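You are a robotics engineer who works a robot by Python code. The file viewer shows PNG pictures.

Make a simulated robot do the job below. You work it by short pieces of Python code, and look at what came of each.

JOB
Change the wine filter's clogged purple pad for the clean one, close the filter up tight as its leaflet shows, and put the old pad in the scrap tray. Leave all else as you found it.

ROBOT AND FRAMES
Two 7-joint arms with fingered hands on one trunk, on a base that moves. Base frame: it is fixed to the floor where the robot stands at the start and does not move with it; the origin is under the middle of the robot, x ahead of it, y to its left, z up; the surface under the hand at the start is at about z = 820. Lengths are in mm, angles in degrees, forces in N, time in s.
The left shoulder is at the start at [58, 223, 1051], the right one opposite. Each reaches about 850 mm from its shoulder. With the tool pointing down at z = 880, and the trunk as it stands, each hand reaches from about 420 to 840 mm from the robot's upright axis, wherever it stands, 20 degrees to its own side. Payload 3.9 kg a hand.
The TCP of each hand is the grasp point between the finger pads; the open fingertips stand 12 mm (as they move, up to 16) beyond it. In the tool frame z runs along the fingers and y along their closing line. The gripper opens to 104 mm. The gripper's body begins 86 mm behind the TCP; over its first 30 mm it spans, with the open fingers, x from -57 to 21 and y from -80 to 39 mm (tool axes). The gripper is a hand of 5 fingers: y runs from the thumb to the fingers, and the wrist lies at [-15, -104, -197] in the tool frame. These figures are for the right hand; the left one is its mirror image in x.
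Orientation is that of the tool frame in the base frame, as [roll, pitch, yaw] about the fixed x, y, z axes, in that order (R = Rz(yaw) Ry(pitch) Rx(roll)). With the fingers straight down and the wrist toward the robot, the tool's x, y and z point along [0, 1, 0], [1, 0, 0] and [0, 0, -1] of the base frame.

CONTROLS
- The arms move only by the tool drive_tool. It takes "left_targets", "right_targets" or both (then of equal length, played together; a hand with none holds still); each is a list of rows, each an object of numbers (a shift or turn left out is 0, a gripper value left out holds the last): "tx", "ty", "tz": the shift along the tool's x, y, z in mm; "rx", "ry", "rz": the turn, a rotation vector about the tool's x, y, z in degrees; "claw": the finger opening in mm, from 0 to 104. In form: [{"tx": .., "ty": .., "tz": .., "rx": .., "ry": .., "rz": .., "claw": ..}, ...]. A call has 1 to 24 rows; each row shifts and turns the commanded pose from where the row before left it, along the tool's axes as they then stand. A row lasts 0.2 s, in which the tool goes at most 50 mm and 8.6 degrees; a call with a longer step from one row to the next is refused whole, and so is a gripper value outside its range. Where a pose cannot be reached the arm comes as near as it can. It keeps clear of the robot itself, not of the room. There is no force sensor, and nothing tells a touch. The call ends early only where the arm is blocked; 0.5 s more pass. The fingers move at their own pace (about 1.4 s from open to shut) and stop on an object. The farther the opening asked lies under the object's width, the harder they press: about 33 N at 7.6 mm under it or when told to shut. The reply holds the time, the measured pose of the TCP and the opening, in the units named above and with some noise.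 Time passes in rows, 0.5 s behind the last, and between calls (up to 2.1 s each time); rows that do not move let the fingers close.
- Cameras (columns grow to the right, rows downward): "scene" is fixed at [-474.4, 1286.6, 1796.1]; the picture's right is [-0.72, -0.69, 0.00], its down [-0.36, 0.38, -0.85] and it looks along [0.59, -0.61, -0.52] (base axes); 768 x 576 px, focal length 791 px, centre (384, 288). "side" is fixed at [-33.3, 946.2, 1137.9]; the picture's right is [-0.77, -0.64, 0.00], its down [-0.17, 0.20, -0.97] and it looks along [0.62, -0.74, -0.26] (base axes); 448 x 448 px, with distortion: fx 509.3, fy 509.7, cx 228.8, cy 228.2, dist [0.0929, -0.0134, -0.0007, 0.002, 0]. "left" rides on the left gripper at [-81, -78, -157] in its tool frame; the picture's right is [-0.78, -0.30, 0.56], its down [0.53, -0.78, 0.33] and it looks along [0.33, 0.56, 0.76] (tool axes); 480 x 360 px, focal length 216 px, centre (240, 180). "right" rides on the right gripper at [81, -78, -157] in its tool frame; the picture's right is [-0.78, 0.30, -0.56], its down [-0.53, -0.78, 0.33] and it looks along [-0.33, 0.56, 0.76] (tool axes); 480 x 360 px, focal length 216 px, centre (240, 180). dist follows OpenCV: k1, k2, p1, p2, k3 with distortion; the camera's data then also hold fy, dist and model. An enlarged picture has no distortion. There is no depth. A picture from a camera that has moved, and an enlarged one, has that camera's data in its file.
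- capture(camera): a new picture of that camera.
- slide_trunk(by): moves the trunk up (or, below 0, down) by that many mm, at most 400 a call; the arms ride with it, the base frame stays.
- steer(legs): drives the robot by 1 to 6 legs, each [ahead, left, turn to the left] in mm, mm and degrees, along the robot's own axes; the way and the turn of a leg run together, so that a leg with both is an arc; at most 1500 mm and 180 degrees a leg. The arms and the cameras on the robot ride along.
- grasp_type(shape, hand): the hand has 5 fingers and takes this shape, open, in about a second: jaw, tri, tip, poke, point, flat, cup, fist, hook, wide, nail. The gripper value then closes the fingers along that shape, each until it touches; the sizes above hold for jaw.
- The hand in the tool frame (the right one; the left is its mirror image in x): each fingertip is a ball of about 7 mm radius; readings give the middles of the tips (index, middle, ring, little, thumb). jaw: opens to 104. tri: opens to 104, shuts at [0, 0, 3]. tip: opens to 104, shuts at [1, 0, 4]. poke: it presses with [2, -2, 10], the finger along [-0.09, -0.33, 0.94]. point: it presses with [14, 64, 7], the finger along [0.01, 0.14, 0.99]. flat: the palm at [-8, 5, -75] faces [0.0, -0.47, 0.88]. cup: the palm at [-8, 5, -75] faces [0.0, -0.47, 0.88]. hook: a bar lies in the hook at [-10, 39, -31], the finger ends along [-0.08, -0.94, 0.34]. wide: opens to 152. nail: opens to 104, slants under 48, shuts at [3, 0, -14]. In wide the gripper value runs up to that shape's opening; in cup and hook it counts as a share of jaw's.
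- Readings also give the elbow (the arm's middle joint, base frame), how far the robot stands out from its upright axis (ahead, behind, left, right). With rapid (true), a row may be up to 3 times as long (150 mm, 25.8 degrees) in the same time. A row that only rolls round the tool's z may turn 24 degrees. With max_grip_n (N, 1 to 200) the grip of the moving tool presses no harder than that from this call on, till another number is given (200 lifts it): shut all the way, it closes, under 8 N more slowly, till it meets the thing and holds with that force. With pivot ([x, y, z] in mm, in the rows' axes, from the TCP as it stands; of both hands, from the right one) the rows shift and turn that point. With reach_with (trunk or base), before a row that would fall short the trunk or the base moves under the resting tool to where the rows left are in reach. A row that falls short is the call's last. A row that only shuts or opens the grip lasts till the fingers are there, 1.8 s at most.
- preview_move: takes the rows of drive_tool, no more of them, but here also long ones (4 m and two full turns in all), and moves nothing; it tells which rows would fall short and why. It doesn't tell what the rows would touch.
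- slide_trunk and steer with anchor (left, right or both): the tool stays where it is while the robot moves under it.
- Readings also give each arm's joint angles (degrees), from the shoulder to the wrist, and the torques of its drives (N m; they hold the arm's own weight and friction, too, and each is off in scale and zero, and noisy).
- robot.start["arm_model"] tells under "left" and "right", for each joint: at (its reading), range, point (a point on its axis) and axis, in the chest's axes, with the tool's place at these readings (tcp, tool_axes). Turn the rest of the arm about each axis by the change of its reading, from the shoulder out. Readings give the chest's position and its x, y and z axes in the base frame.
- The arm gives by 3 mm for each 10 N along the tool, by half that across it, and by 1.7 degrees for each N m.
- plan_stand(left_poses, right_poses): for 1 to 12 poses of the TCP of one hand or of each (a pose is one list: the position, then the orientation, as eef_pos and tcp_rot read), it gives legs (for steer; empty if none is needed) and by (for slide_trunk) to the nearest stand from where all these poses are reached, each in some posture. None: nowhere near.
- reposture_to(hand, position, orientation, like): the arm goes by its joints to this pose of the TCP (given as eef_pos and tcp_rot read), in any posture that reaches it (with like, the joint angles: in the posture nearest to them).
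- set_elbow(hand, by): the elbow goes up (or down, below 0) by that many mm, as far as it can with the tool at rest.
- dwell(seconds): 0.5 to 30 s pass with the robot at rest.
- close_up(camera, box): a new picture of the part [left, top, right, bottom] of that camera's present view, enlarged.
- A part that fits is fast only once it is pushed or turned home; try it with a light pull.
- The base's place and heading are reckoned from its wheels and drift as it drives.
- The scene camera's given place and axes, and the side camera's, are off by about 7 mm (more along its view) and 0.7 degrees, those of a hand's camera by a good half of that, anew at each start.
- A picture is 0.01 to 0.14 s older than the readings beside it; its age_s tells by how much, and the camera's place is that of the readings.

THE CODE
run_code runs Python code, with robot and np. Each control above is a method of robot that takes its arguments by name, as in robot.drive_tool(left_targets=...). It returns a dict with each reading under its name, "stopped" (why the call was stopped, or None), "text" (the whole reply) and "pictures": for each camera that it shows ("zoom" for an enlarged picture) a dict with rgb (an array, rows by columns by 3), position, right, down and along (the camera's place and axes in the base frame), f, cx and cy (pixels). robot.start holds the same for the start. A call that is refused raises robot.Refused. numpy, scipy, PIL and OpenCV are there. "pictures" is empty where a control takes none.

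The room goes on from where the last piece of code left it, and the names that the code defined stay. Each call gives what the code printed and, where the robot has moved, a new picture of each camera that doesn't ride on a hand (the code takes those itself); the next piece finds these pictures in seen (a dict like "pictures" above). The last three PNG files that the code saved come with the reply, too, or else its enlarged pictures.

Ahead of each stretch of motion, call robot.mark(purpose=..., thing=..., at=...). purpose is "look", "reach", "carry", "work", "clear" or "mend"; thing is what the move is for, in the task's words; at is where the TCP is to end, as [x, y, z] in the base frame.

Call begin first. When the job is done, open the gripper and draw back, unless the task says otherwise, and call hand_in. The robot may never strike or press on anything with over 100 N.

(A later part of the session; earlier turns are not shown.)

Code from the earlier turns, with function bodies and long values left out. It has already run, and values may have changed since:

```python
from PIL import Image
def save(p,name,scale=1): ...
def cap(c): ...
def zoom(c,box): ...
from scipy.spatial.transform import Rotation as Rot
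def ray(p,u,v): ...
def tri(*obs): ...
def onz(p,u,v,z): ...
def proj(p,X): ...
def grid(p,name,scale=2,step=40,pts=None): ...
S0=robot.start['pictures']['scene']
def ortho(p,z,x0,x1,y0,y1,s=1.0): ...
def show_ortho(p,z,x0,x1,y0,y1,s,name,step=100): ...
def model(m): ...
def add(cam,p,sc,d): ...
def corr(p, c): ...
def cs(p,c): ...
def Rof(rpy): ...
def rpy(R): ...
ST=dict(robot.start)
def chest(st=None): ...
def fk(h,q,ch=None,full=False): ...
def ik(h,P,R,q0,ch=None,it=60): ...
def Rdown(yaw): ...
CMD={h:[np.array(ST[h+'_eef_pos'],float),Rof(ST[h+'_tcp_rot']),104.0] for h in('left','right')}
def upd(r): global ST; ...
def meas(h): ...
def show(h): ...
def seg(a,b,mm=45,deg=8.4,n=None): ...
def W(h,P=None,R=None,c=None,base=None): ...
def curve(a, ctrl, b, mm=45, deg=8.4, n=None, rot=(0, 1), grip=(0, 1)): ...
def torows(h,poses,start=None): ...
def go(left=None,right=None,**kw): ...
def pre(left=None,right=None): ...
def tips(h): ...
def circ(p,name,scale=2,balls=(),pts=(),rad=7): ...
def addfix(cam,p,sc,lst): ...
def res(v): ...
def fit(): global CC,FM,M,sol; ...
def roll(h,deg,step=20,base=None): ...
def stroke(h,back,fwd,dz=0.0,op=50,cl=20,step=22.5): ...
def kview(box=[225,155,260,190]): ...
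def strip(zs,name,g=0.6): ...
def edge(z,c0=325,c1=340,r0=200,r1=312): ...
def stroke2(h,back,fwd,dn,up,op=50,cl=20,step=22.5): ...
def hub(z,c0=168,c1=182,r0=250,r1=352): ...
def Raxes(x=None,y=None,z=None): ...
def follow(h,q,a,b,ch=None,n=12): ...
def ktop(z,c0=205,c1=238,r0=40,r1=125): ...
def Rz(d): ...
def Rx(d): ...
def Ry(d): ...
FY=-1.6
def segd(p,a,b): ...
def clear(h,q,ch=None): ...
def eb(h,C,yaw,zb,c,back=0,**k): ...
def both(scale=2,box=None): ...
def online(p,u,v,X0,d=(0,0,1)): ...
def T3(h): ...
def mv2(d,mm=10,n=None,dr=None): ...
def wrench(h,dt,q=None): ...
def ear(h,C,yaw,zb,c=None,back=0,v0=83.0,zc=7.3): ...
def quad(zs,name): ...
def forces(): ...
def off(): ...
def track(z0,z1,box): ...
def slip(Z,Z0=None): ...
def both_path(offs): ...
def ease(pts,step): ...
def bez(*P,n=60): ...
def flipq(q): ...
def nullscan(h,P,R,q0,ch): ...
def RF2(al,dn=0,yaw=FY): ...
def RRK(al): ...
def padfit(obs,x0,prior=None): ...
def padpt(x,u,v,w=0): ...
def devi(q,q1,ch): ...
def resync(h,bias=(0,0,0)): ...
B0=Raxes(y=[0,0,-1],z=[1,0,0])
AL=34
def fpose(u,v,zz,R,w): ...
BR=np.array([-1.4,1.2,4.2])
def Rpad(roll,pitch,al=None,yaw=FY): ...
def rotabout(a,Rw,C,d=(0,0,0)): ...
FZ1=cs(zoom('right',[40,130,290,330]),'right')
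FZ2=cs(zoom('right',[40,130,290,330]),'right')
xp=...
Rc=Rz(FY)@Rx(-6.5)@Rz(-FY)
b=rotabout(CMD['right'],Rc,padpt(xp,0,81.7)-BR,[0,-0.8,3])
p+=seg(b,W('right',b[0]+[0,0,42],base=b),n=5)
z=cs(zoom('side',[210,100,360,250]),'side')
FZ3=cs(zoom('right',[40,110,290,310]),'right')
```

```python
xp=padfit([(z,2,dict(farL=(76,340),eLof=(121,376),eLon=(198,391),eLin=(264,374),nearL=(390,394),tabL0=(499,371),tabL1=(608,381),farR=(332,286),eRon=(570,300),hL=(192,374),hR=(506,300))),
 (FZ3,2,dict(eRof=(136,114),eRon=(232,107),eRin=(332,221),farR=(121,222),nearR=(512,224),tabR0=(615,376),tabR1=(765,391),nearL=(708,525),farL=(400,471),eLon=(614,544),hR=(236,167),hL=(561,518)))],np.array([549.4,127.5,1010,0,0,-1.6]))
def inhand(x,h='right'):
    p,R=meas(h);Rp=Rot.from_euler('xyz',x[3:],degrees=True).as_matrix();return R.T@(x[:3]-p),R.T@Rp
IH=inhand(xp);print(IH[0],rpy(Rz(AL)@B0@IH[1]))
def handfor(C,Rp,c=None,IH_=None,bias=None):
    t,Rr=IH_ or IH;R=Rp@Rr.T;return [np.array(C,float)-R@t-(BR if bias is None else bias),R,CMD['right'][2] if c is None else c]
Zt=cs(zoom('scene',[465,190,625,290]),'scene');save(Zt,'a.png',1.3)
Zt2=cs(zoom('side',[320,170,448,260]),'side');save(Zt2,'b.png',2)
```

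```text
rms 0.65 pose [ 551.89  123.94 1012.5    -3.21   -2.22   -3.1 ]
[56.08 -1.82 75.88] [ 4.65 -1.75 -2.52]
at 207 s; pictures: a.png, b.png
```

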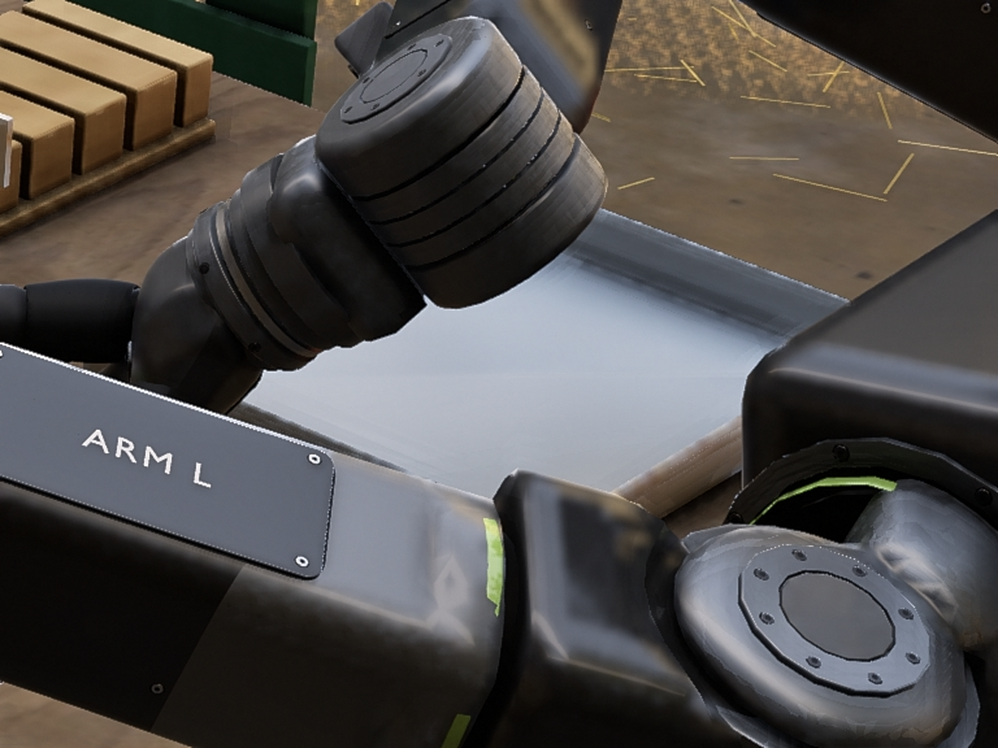

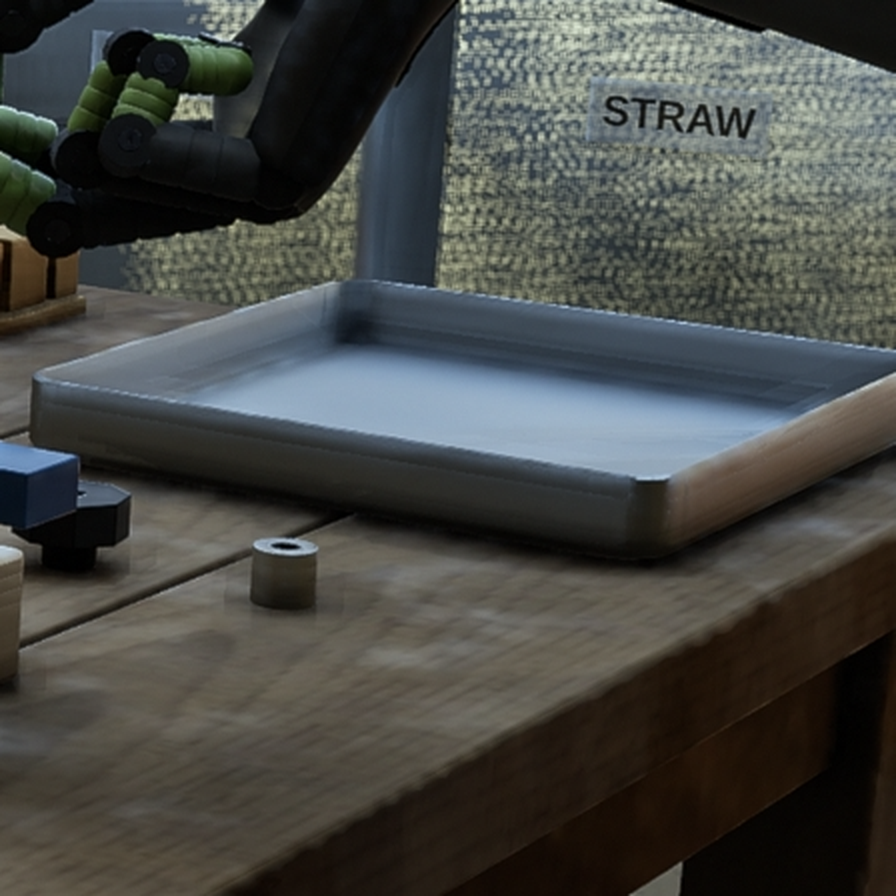

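```python
b0=onz(Zt2,650/2,560/2,820);print(b0,online(Zt2,652/2,478/2,b0))
zr=online(Zt2,652/2,478/2,b0)[2]
show_ortho(cs(S0,'scene'),zr,340,660,-490,-170,2.5,'a.png',50)
RPt=Rz(-1.6)@Ry(19)
Ct=np.array([592,-331,824.5])-RPt@np.array([65.3,0,-4])
T1=handfor(Ct+[0,0,14],RPt);print(Ct,T1[0])
a=CMD['right']
p=curve(a,[a[0]+[0,-120,25],[a[0][0]-10,-330,1040],T1[0]+[0,0,70]],T1,mm=32,rot=(0.35,0.95));print(len(p))
q=np.array(ST['right_joint angles'])
for w in p:
    q,e=ik('right',w[0]+BR,w[1],q);C=w[0]+BR+w[1]@IH[0];Rp=w[1]@IH[1]
    print(q.round(0),round(e),'earL',(C+Rp@[0,97,-4]).round(0),'far',(C+Rp@[65,0,-4]).round(0),'elbow',fk('right',q,full=True)[2][3].round(0))
pre(right=p)
```

```text
[ 385.32 -214.92  820.  ] [ 385.32 -214.92  847.43]
[ 531.58 -329.31  849.54] [ 444.14 -328.03  891.07]
17
[ 113.    3.  -85.  120. -124.   89.   83.] 0 earL [ 556.  188. 1010.] far [ 614.   87. 1018.] elbow [ 402. -259. 1139.]
[ 113.    8.  -84.  125. -123.   89.   83.] 0 earL [ 556.  157. 1014.] far [ 614.   57. 1022.] elbow [ 400. -290. 1140.]
[ 113.   14.  -83.  129. -122.   89.   82.] 0 earL [ 555.  127. 1017.] far [ 614.   26. 1025.] elbow [ 396. -322. 1139.]
[ 113.   20.  -83.  134. -121.   88.   80.] 0 earL [ 555.   96. 1018.] far [ 613.   -5. 1026.] elbow [ 389. -356. 1137.]
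[ 113.   27.  -82.  138. -120.   87.   78.] 0 earL [ 554.   65. 1020.] far [ 612.  -36. 1027.] elbow [ 377. -391. 1133.]
[ 113.   33.  -81.  141. -119.   85.   75.] 0 earL [ 553.   34. 1020.] far [ 612.  -67. 1027.] elbow [ 360. -426. 1128.]
[ 113.   41.  -79.  143. -114.   81.   70.] 1 earL [ 552.    4. 1016.] far [ 611.  -97. 1021.] elbow [ 335. -464. 1123.]
[ 116.   50.  -81.  143. -107.   76.   64.] 5 earL [ 550.  -27. 1012.] far [ 610. -127. 1014.] elbow [ 301. -499. 1127.]
[ 120.   58.  -85.  143. -101.   70.   57.] 7 earL [ 549.  -57. 1006.] far [ 608. -158. 1005.] elbow [ 261. -530. 1129.]
[124.  66. -89. 143. -96.  67.  49.] 5 earL [547. -88. 999.] far [ 607. -188.  996.] elbow [ 222. -554. 1120.]
[124.  74. -90. 143. -92.  65.  41.] 1 earL [ 545. -118.  991.] far [ 605. -218.  985.] elbow [ 186. -572. 1104.]
[123.  80. -90. 141. -88.  65.  33.] 0 earL [ 543. -147.  981.] far [ 603. -247.  971.] elbow [ 154. -582. 1088.]
[122.  86. -91. 139. -84.  66.  24.] 0 earL [ 540. -175.  967.] far [ 600. -275.  955.] elbow [ 126. -588. 1074.]
[120.  90. -92. 137. -81.  66.  16.] 0 earL [ 538. -201.  948.] far [ 598. -301.  933.] elbow [ 102. -591. 1063.]
[118.  94. -95. 135. -80.  65.  10.] 0 earL [ 536. -221.  923.] far [ 595. -320.  905.] elbow [  84. -591. 1056.]
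[115.  95. -98. 134. -81.  63.   6.] 0 earL [ 533. -231.  891.] far [ 592. -330.  870.] elbow [  77. -591. 1053.]
[ 112.   96. -102.  134.  -84.   58.    5.] 0 earL [ 533. -232.  860.] far [ 592. -331.  839.] elbow [  74. -591. 1051.]
right hand would fall short: row 9 (row 9: joint 4 at its end (1 is at the shoulder); short by 11.0 mm and 0.0 degrees; another posture of the arm reaches the last pose; with reach_with the robot looks for a place from which the rows are in reach)
right fingertips at the last pose, as now bent (base frame): [[451.0, -332.0, 886.0], [440.0, -318.0, 889.0], [385.0, -344.0, 925.0], [375.0, -337.0, 929.0], [449.0, -327.0, 899.0]]
at 207 s; pictures: scene, side, a.png
```

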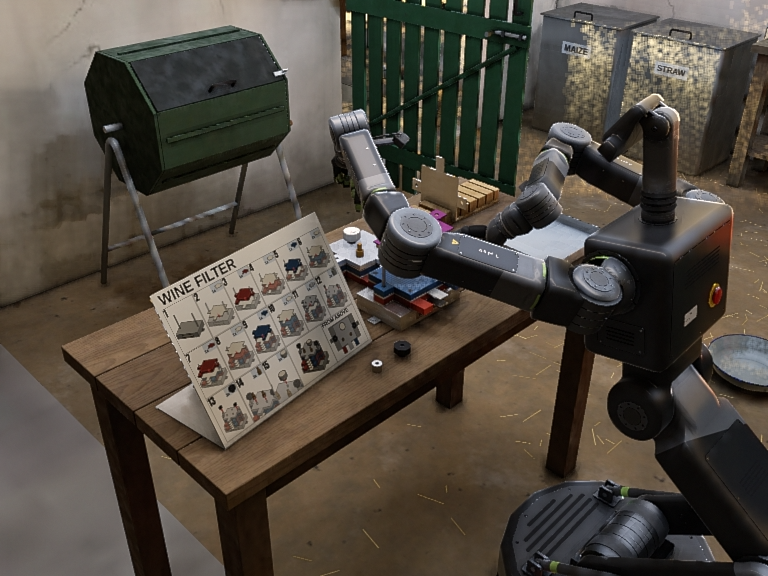

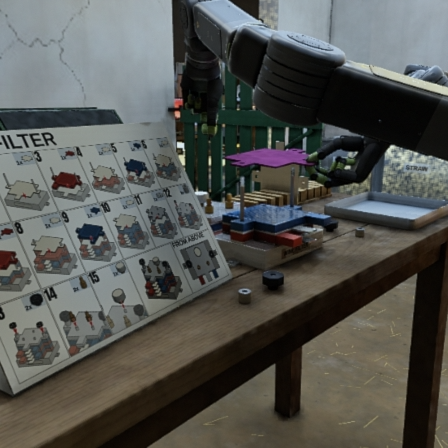

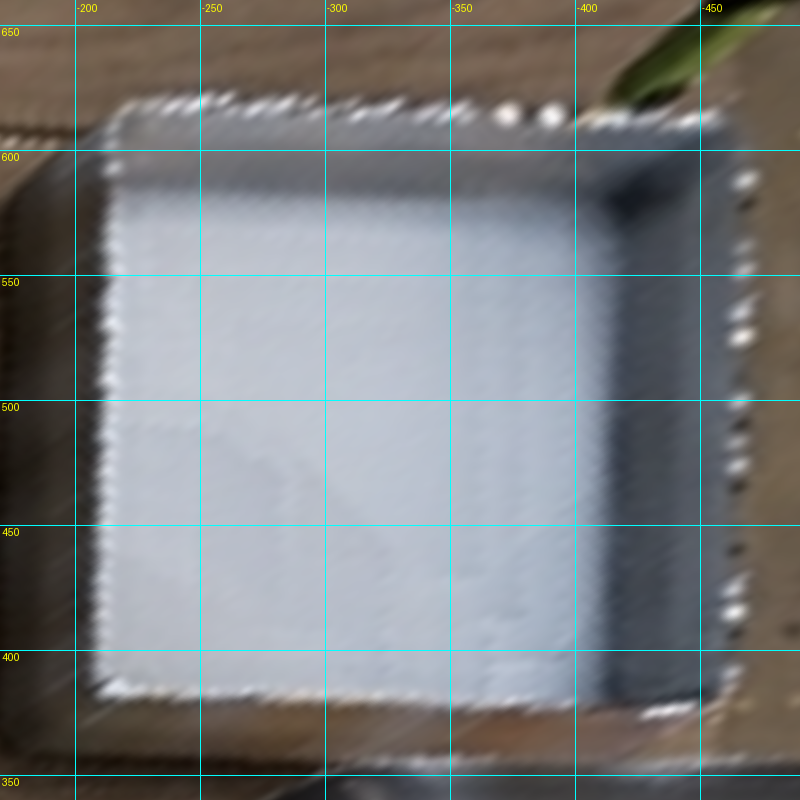

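```python
Ct=np.array([592,-338,824.5])-RPt@np.array([65.3,0,-4])
T1=handfor(Ct+[0,0,12],RPt)
p=curve(a,[a[0]+[50,-120,25],[a[0][0]+45,-330,1040],T1[0]+[0,0,70]],T1,mm=32,rot=(0.3,0.95))
robot.mark(purpose='carry',thing='purple pad',at=list(T1[0]))
txt=robot.preview_move(right_targets=torows('right',p))['text'];print(txt)
if 'every row' in txt:
    go(right=p);print(ST['right_fingertips'])
    z=cs(zoom('side',[310,130,448,268]),'side');circ(z,'b.png',2)
    FZ4=cs(zoom('right',[40,110,290,310]),'right');quad([[FZ3,FZ4]],'a.png')
    save(zoom('scene',[465,180,625,290]),'c.png',1.3)
```

```text
every row is in reach
right fingertips at the last pose, as now bent (base frame): [[450.0, -339.0, 884.0], [440.0, -326.0, 887.0], [385.0, -351.0, 923.0], [374.0, -344.0, 927.0], [449.0, -334.0, 897.0]]
right t 211.4 pos [ 447.  -335.8  893.6] rpy [-109.5, 8.3, -55.5] err [ 2.86 -0.77  4.53] [-0.22 -0.16  0.34] w 6.9 q [94.4, 96.3, -82.1, 133.0, -81.5, 57.5, 3.2]
[[7.1, 7.8, 3.2], [-9.5, 7.8, 2.7], [-25.3, -4.2, -66.3], [-36.9, -5.2, -71.6], [0.6, -4.0, 0.3]]
at 211 s; pictures: scene, side, b.png, a.png, c.png
```

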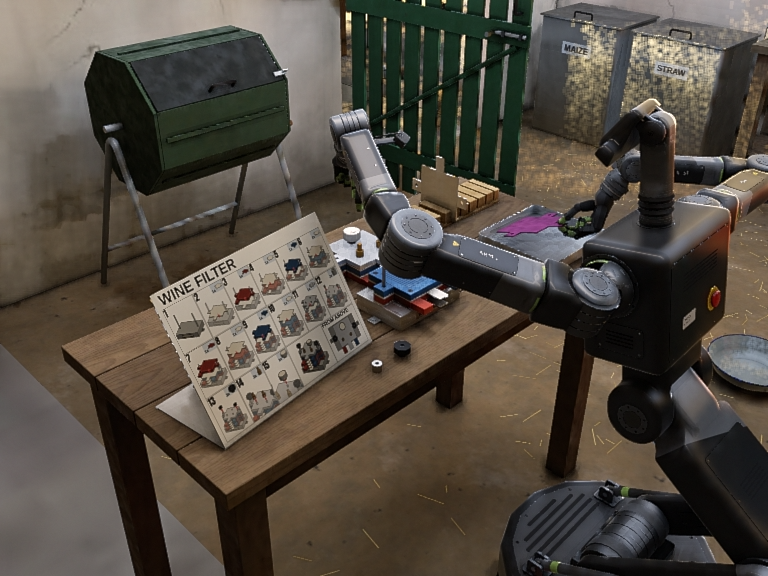

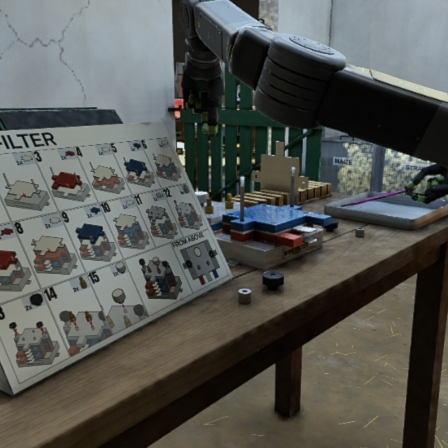

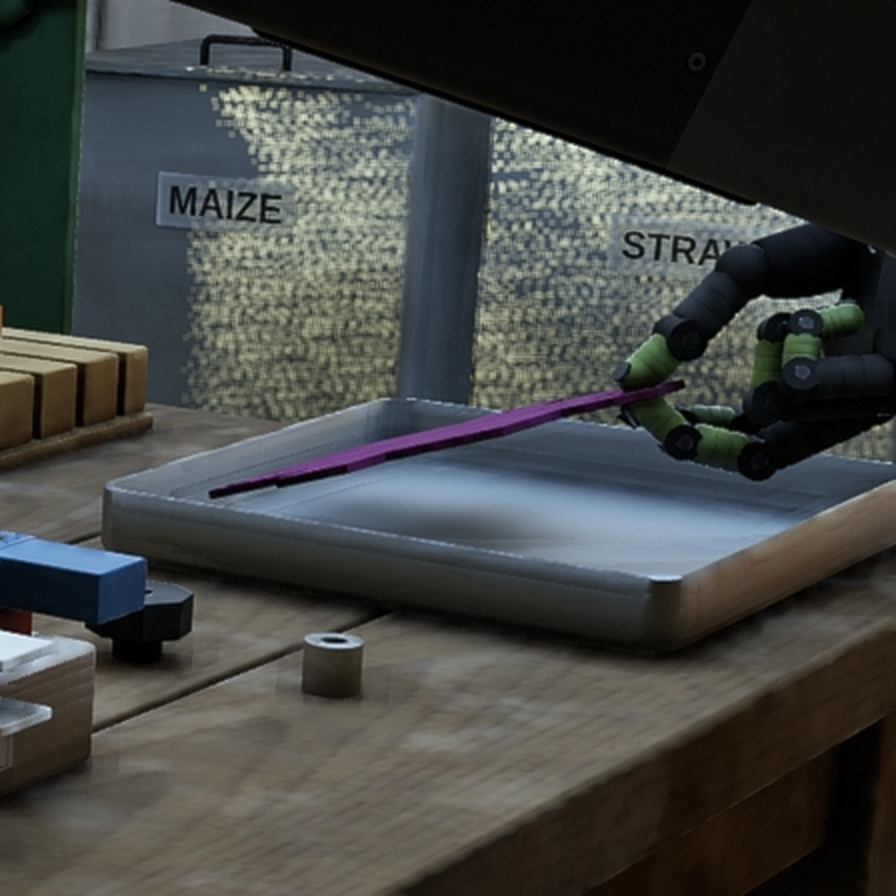

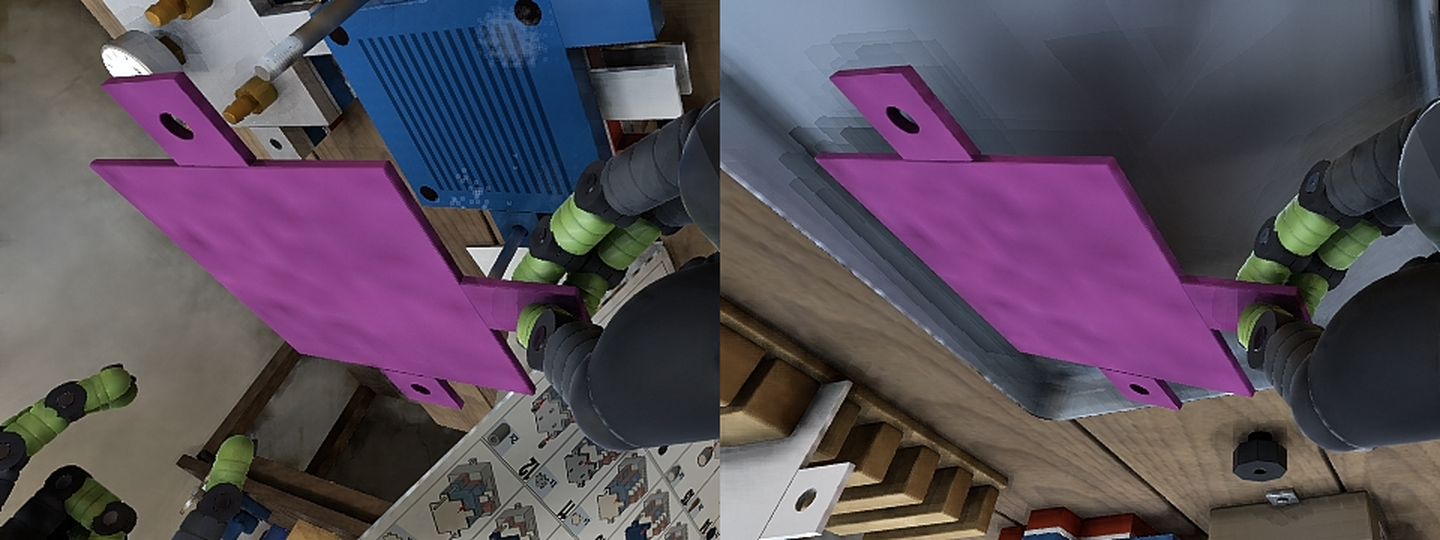

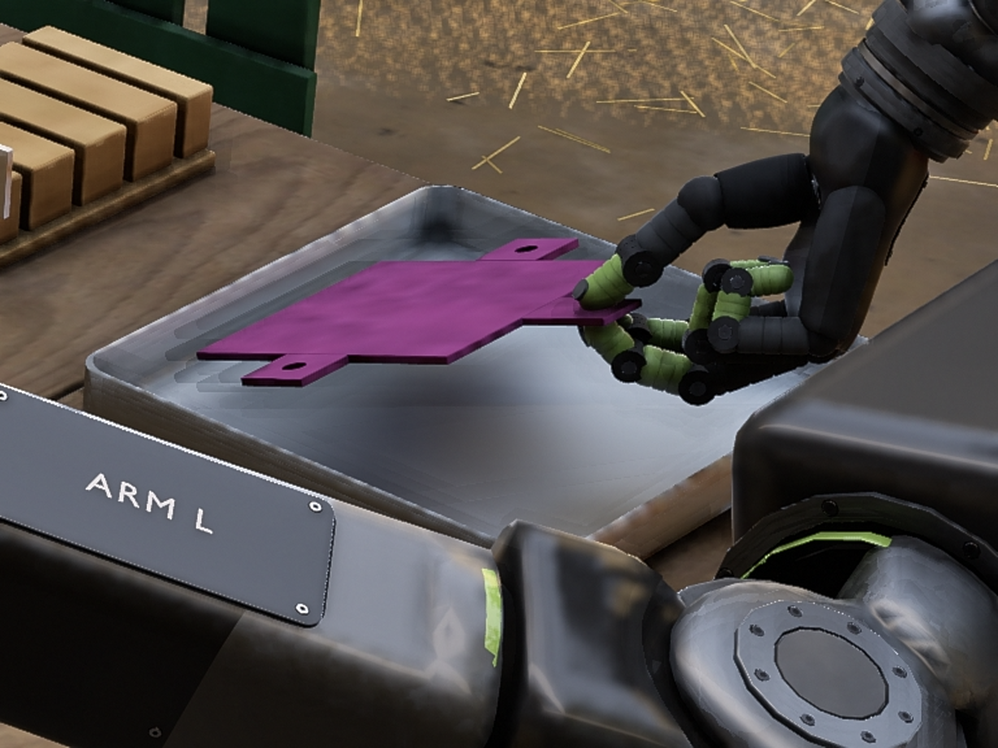

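```python
a=CMD['right'];b=W('right',a[0]+[0,0,-14]);p=seg(a,b,n=2)
b=W('right',c=16,base=b);p.append(b)
c=[b[0]+[1,0,-24],b[1]@Rx(-20),16.0];print('z axis',c[1][:,2],b[1][:,2])
if c[1][2,2]>b[1][2,2]: c[1]=b[1]@Rx(20)
p+=seg(b,c,n=4)
go(right=p)
z=cs(zoom('side',[310,130,448,268]),'side');circ(z,'b.png',2)
save(zoom('scene',[465,180,625,290]),'c.png',1.3)
```

```text
z axis [ 0.59  0.51 -0.63] [ 0.75  0.57 -0.33]
right t 213.9 pos [ 446.8 -333.9  857.3] rpy [-129.8, 8.7, -55.4] err [1.66 1.13 6.23] [-0.06  0.31  0.49] w 15.3 q [94.0, 82.3, -81.5, 125.3, -82.5, 78.4, 9.0]
at 214 s; pictures: scene, side, b.png, c.png
```

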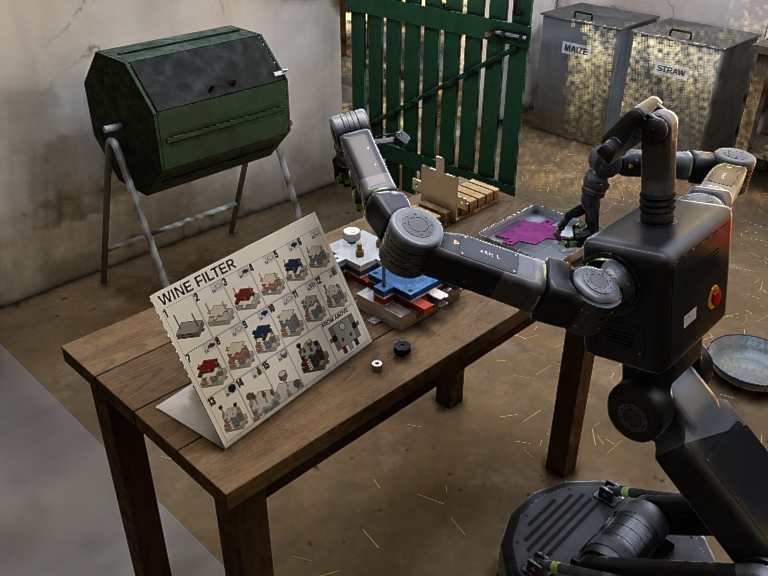

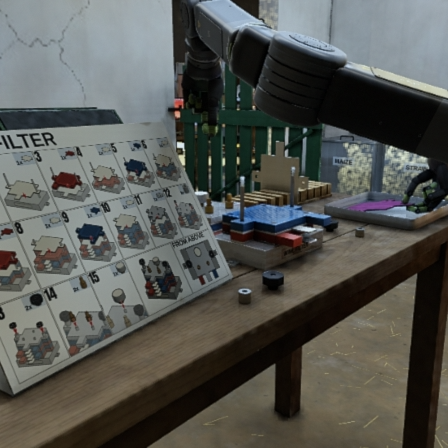

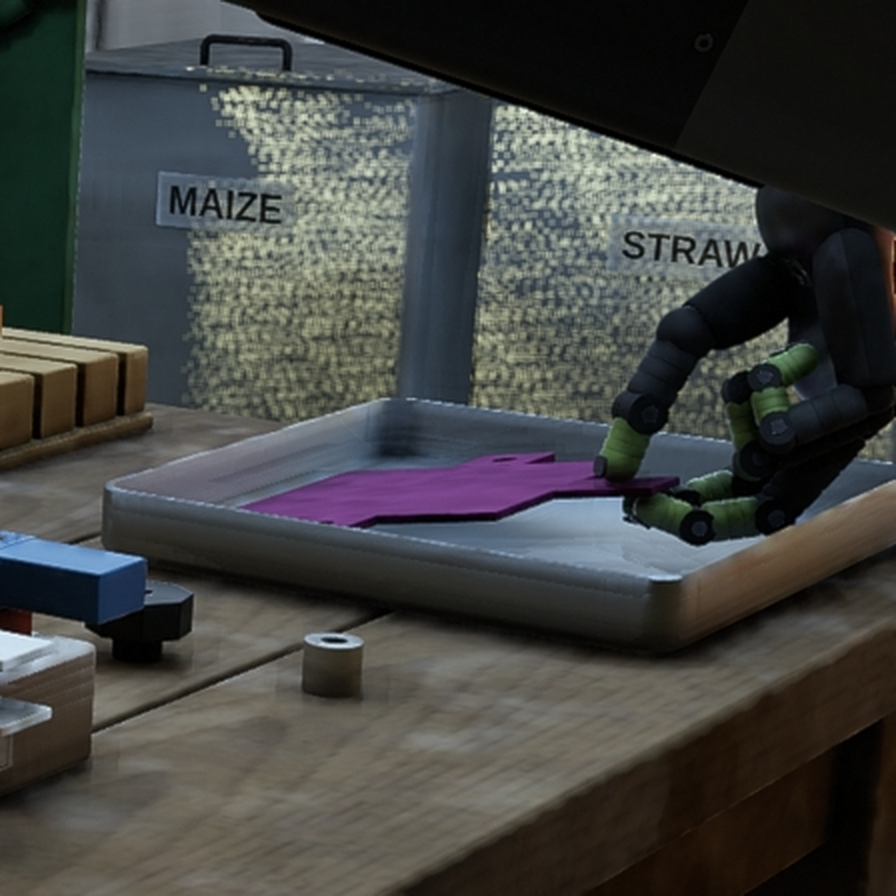

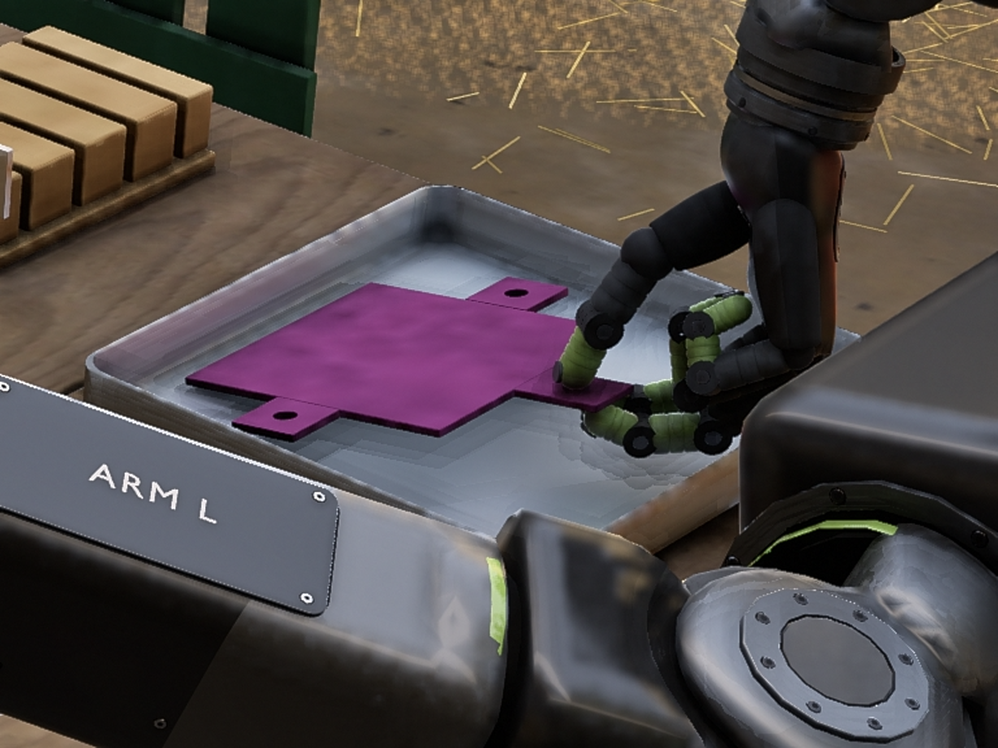

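```python
robot.mark(purpose='clear',thing='purple pad',at=[430,-350,870])
a=CMD['right'];F=a[0]+a[1]@np.array([0,16/2+7.3,4.2]);print('F meas',F+[1.7,1,6])
R2_=a[1]@Rx(-26)
F1=np.array([F[0],F[1],833-6.0]);b=[F1-R2_@np.array([0,30/2+7.3,4.2]),R2_,30.0]
p=seg(a,b,n=4)
az=np.array([np.cos(np.radians(34)),np.sin(np.radians(34)),0])
F2=F1-24*az+[0,0,6];c=[F2-R2_@np.array([0,40/2+7.3,4.2]),R2_,40.0]
p+=seg(b,c,n=3)
go(right=p);print(T3('right'))
z=cs(zoom('side',[310,130,448,268]),'side');circ(z,'b.png',2)
save(zoom('scene',[465,180,625,290]),'c.png',1.3)
```

```text
F meas [ 440.25 -335.89  842.75]
right t 215.8 pos [ 442.7 -336.9  853.6] rpy [-155.4, 8.3, -55.6] err [3.66 2.31 5.63] [-0.17 -0.25  0.23] w 38.2 q [100.5, 65.1, -86.1, 112.7, -76.8, 104.2, 14.3]
[array([ 427.55, -355.15,  837.21]), array([ 418.43, -341.6 ,  839.54]), array([ 465.44, -322.2 ,  862.69])]
at 216 s; pictures: scene, side, b.png, c.png
```

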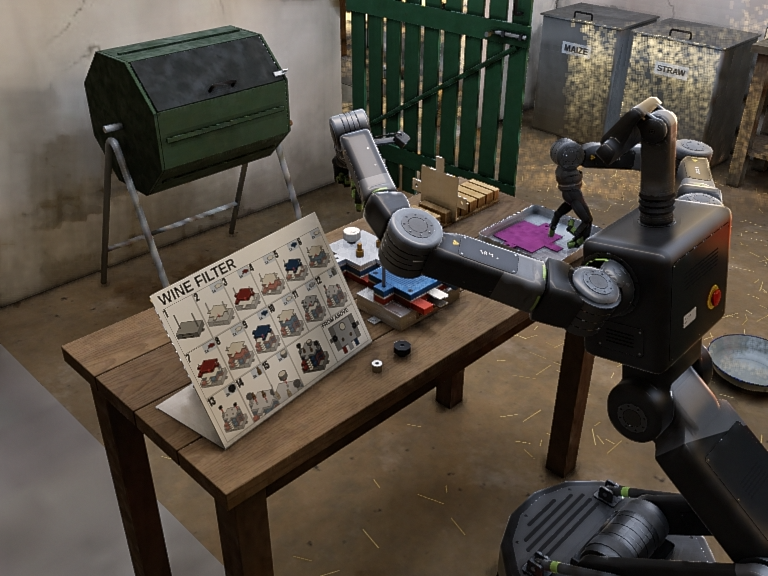

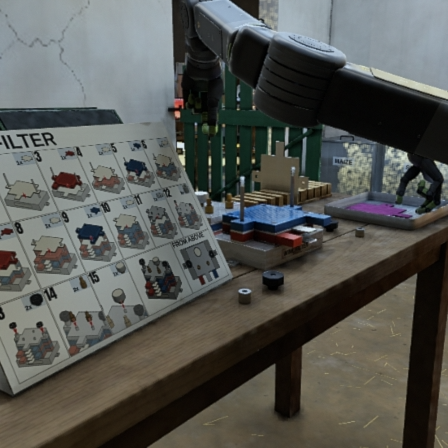

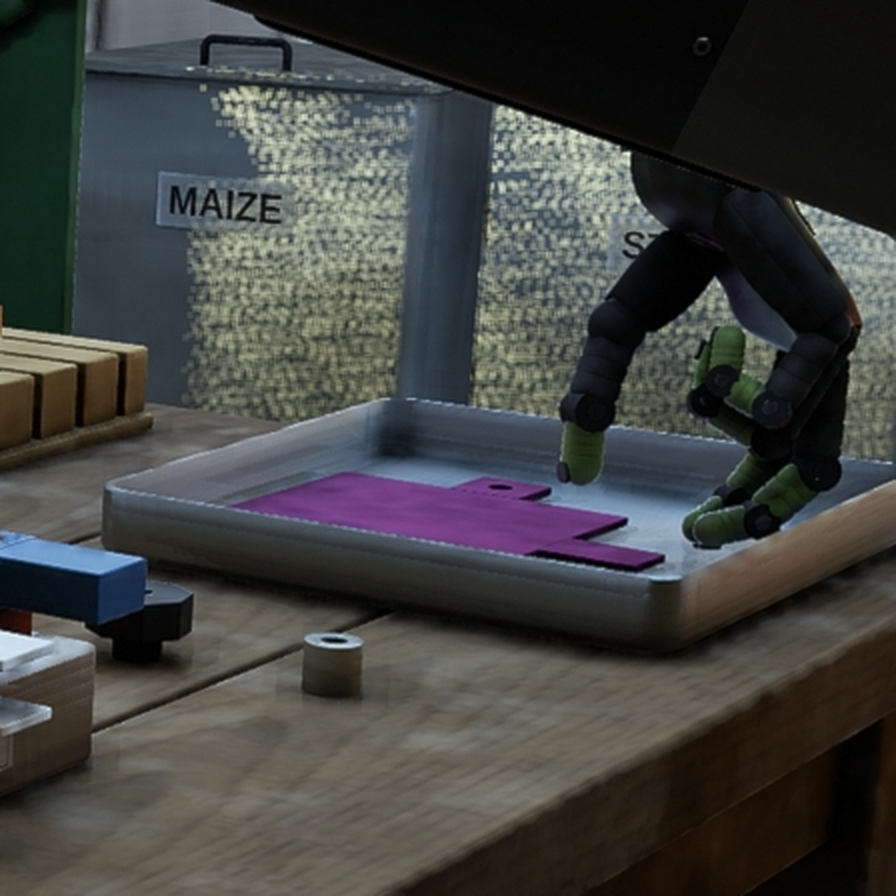

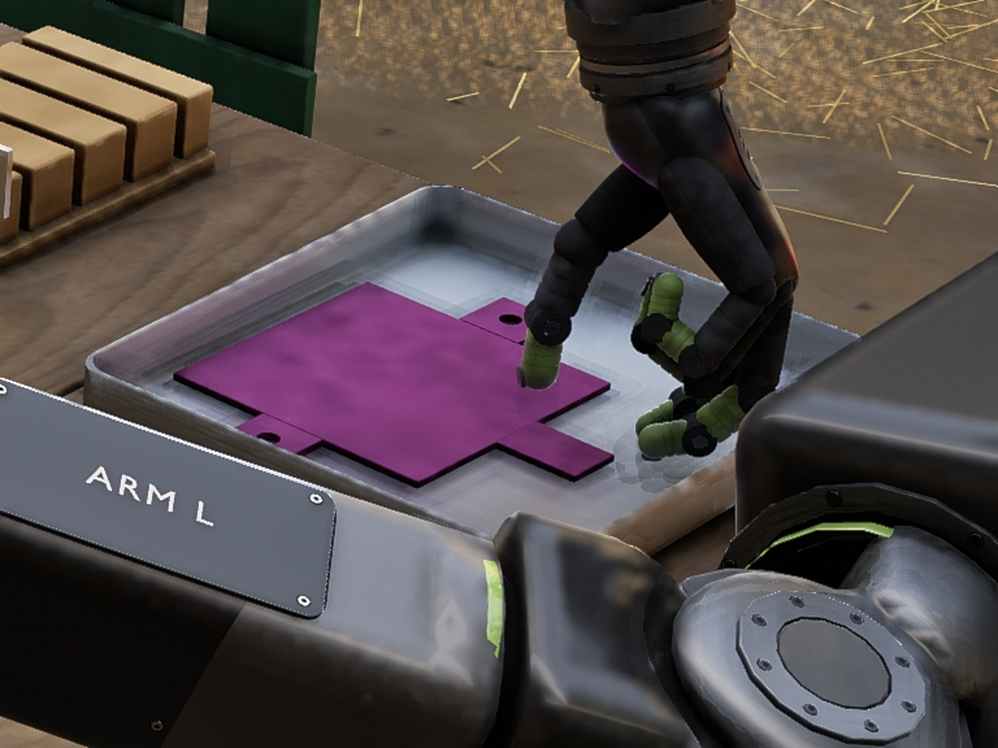

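```python
s=cap('scene');d=cap('side');r_=cap('right')
Image.fromarray(np.asarray(s['rgb'])).resize((1536,1152),Image.LANCZOS).save('a.png')
Image.fromarray(np.asarray(d['rgb'])).resize((896,896),Image.LANCZOS).save('b.png')
Image.fromarray(np.asarray(r_['rgb'])).resize((960,720),Image.LANCZOS).save('c.png')
print(ST)
```

```text
3], [0.0, 1.0, -0.0011], [0.1683, 0.0011, 0.9857]]', 't': 215.8, 'left_eef_pos': [656.6, 179.5, 1062.9], 'left_tcp_rot': [179.9, -0.1, 45.4], 'left_grip_width': 48.1, 'left_shape': 'tri', 'left_fingertips': [[-7.9, 30.6, 3.8], [9.8, 30.2, 4.0], [24.7, -7.1, -55.4], [38.1, -8.8, -61.8], [-0.5, -32.4, 2.9]], 'left_joint angles': [121.3, 39.5, -88.2, 64.7, 109.8, -75.4, -17.0], 'left_joint torques': [17.01, -1.97, 7.3, 0.0, 0.24, 0.58, 0.17], 'left_elbow': [329.1, 373.5, 1150.9], 'right_eef_pos': [442.7, -336.9, 853.6], 'right_tcp_rot': [-155.4, 8.3, -55.6], 'right_grip_width': 38.2, 'right_shape': 'tri', 'right_fingertips': [[8.8, 27.1, 4.4], [-7.7, 27.0, 4.5], [-24.2, -7.1, -54.9], [-35.7, -7.5, -62.5], [-0.6, -28.4, 3.0]], 'right_joint angles': [100.5, 65.1, -86.1, 112.7, -76.8, 104.2, 14.3], 'right_joint torques': [10.48, -1.03, 8.48, 1.68, 0.23, 0.37, 0.12], 'right_elbow': [241.5, -553.0, 1057.9], 'trunk travel left (down, up)': [-175.0, 216.0], 'robot x, y, heading': [27.5, -41.9, 0.1], 'stands out': [690.0, 423.0, 480.0, 581.0], 'chest position': [48.5, -43.3, 1058.2], 'chest axes': [[0.9857, 0.0038, -0.1682], [-0.0038, 1.0, 0.0004], [0.1682, 0.0002, 0.9858]], 'pictures': {'scene': {'position': array([-474.4, 1286.6, 1796.1]), 'right': array([-0.72, -0.69,  0.  ]), 'down': array([-0.36,  0.38, -0.85]), 'along': array([ 0.59, -0.61, -0.52]), 'f': 791.3, 'cx': 384.0, 'cy': 288.0, 'age_s': 0.039, 'rgb': array([[[176, 163, 149],
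        [176, 164, 149],
        [176, 164, 149],
        ...,
        [162, 154, 154],
        [164, 154, 154],
        [167, 155, 156]],

       [[177, 164, 149],
        [176, 164, 149],
        [177, 164, 150],
        ...,
        [162, 153, 153],
        [164, 154, 154],
        [166, 154, 155]],

       [[177, 164, 149],
        [176, 164, 149],
        [177, 164, 150],
        ...,
        [162, 152, 151],
        [165, 155, 155],
        [165, 154, 154]],

       ...,

       [[105,  98,  96],
        [104,  98,  96],
        [104,  97,  95],
        ...,
        [  9,   8,   7],
        [ 12,  11,  10],
        [ 11,  11,  10]],

       [[104,  97,  96],
        [104,  97,  96],
        [105,  99,  97],
        ...,
        [ 10,   9,   9],
        [ 10,  10,   8],
        [  9,  10,   7]],

       [[106,  99,  98],
        [105,  98,  97],
        [106,  99,  97],
        ...,
        [  9,   8,   7],
        [ 10,   9,   6],
        [ 10,  10,   6]]], shape=(576, 768, 3), dtype=uint8)}, 'right': {'position': array([ 357.2,   46.2, 1227.8]), 'right': array([ 0.3 , -0.78,  0.56]), 'down': array([-0.78, -0.53, -0.33]), 'along': array([ 0.55, -0.33, -0.76]), 'f': 215.9, 'cx': 240.0, 'cy': 180.0, 'age_s': 0.031, 'rgb': array([[[ 89,  73,  63],
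        [ 83,  68,  57],
        [ 94,  79,  66],
        ...,
        [184, 184, 182],
        [187, 187, 185],
        [186, 184, 183]],

       [[ 53,  43,  38],
        [ 65,  54,  46],
        [ 69,  57,  47],
        ...,
        [188, 188, 186],
        [189, 188, 187],
        [188, 186, 185]],

       [[250, 248, 247],
        [188, 184, 181],
        [ 54,  46,  41],
        ...,
        [188, 188, 187],
        [188, 188, 187],
        [189, 188, 187]],

       ...,

       [[ 53,  55,  62],
        [ 53,  55,  61],
        [ 55,  57,  63],
        ...,
        [ 58,  53,  48],
        [ 58,  53,  48],
        [ 59,  54,  48]],

       [[ 64,  67,  76],
        [ 66,  69,  76],
        [ 62,  65,  72],
        ...,
        [ 58,  53,  49],
        [ 57,  52,  47],
        [ 58,  52,  46]],

       [[ 60,  63,  73],
        [ 59,  62,  71],
        [ 60,  63,  71],
        ...,
        [ 58,  52,  48],
        [ 57,  52,  47],
        [ 59,  53,  47]]], shape=(360, 480, 3), dtype=uint8)}, 'left': {'position': array([ 355.4,  189.6, 1243.6]), 'right': array([-0.3 , -0.78, -0.55]), 'down': array([-0.78,  0.53, -0.33]), 'along': array([ 0.55,  0.33, -0.76]), 'f': 215.9, 'cx': 240.0, 'cy': 180.0, 'age_s': 0.053, 'rgb': array([[[149, 135, 118],
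        [150, 136, 120],
        [148, 135, 119],
        ...,
        [103,  88,  79],
        [107,  91,  81],
        [112,  96,  86]],

       [[150, 135, 120],
        [149, 135, 119],
        [148, 134, 118],
        ...,
        [ 98,  83,  73],
        [101,  85,  76],
        [105,  90,  80]],

       [[149, 134, 120],
        [151, 136, 122],
        [149, 135, 120],
        ...,
        [ 97,  82,  71],
        [105,  89,  79],
        [124, 108,  97]],

       ...,

       [[ 31,  26,  24],
        [ 31,  26,  25],
        [ 32,  27,  26],
        ...,
        [ 56,  55,  59],
        [ 10,   9,  11],
        [ 29,  29,  30]],

       [[ 32,  27,  25],
        [ 31,  26,  25],
        [ 31,  25,  25],
        ...,
        [ 32,  31,  35],
        [ 53,  53,  56],
        [ 10,   9,  10]],

       [[ 32,  29,  25],
        [ 31,  27,  25],
        [ 32,  27,  26],
        ...,
        [ 48,  48,  52],
        [ 27,  26,  29],
        [ 71,  69,  71]]], shape=(360, 480, 3), dtype=uint8)}, 'side': {'position': array([ -33.3,  946.2, 1137.9]), 'right': array([-0.77, -0.64,  0.  ]), 'down': array([-0.17,  0.2 , -0.97]), 'along': array([ 0.62, -0.74, -0.26]), 'f': 509.3, 'cx': 228.8, 'cy': 228.2, 'fy': 509.7, 'dist': array([ 0.09, -0.01, -0.  ,  0.  ,  0.  ]), 'model': 'radial', 'age_s': 0.04, 'rgb': array([[[136, 146, 147],
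        [138, 148, 149],
        [141, 151, 153],
        ...,
        [128, 148, 173],
        [127, 149, 175],
        [127, 149, 177]],

       [[141, 149, 152],
        [140, 149, 152],
        [141, 150, 153],
        ...,
        [128, 148, 172],
        [126, 147, 173],
        [126, 148, 175]],

       [[143, 150, 153],
        [142, 150, 153],
        [141, 150, 154],
        ...,
        [129, 148, 171],
        [128, 148, 172],
        [129, 149, 174]],

       ...,

       [[114, 103,  83],
        [116, 105,  85],
        [118, 107,  87],
        ...,
        [105, 100,  80],
        [114, 108,  85],
        [125, 117,  93]],

       [[119, 107,  88],
        [117, 106,  87],
        [115, 104,  85],
        ...,
        [107, 101,  82],
        [108, 102,  82],
        [109, 101,  80]],

       [[117, 104,  85],
        [114, 102,  83],
        [110,  99,  80],
        ...,
        [106, 101,  82],
        [108, 103,  84],
        [107, 100,  81]]], shape=(448, 448, 3), dtype=uint8)}}, 'arm_model': {'left': {'at': [101.14, 55.94, -40.19, 117.42, 80.77, -115.24, 50.95], 'range': [[-66.0, 170.0], [-23.0, 147.0], [-147.0, 147.0], [2.0, 144.0], [-164.0, 164.0], [-115.0, 115.0], [-172.0, 172.0]], 'point': [[38.0, 152.3, 0.6], [38.0, 221.9, 0.6], [92.0, 303.3, 11.5], [225.4, 486.0, 53.8], [246.4, 429.3, 132.0], [262.9, 284.8, 277.2], [303.0, 284.8, 239.5]], 'axis': [[0.0002, -1.0, -0.0011], [-0.195, -0.0011, 0.9808], [-0.5491, -0.8285, -0.1101], [0.7466, -0.427, -0.5101], [-0.0805, 0.7031, -0.7065], [-0.532, -0.6297, -0.5661], [-0.7281, -0.0011, 0.6855]], 'slides': [False, False, False, False, False, False, False], 'tcp': [399.2, 270.0, 100.4], 'tool_axes': [[-0.0005, 1.0, 0.001], [0.9856, 0.0003, 0.1689], [0.1689, 0.0011, -0.9856]]}, 'right': {'at': [114.93, 21.34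, -63.3, 111.57, -103.3, 113.77, -97.36], 'range': [[-66.0, 170.0], [-23.0, 147.0], [-147.0, 147.0], [2.0, 144.0], [-164.0, 164.0], [-115.0, 115.0], [-172.0, 172.0]], 'point': [[38.1, -154.7, 0.2], [38.1, -224.2, 0.1], [121.0, -260.0, 38.8], [316.7, -326.9, 140.0], [312.5, -239.8, 186.5], [268.7, -53.2, 261.0], [308.7, -53.2, 223.3]], 'axis': [[0.0002, -1.0, -0.0011], [0.4231, 0.0011, -0.9061], [0.844, -0.3642, 0.3937], [-0.526, -0.4194, 0.7398], [-0.2132, 0.9072, 0.3627], [-0.6802, 0.1286, -0.7217], [0.7278, 0.001, -0.6858]], 'slides': [False, False, False, False, False, False, False], 'tcp': [404.9, -38.0, 84.2], 'tool_axes': [[-0.0004, 1.0, 0.0011], [0.9857, 0.0002, 0.1685], [0.1685, 0.0011, -0.9857]]}}, "left joints allow a turn about the tool's z of": [30.0, -130.0], "right joints allow a turn about the tool's z of": [170.0, -90.0]}
at 216 s; pictures: a.png, b.png, c.png
```

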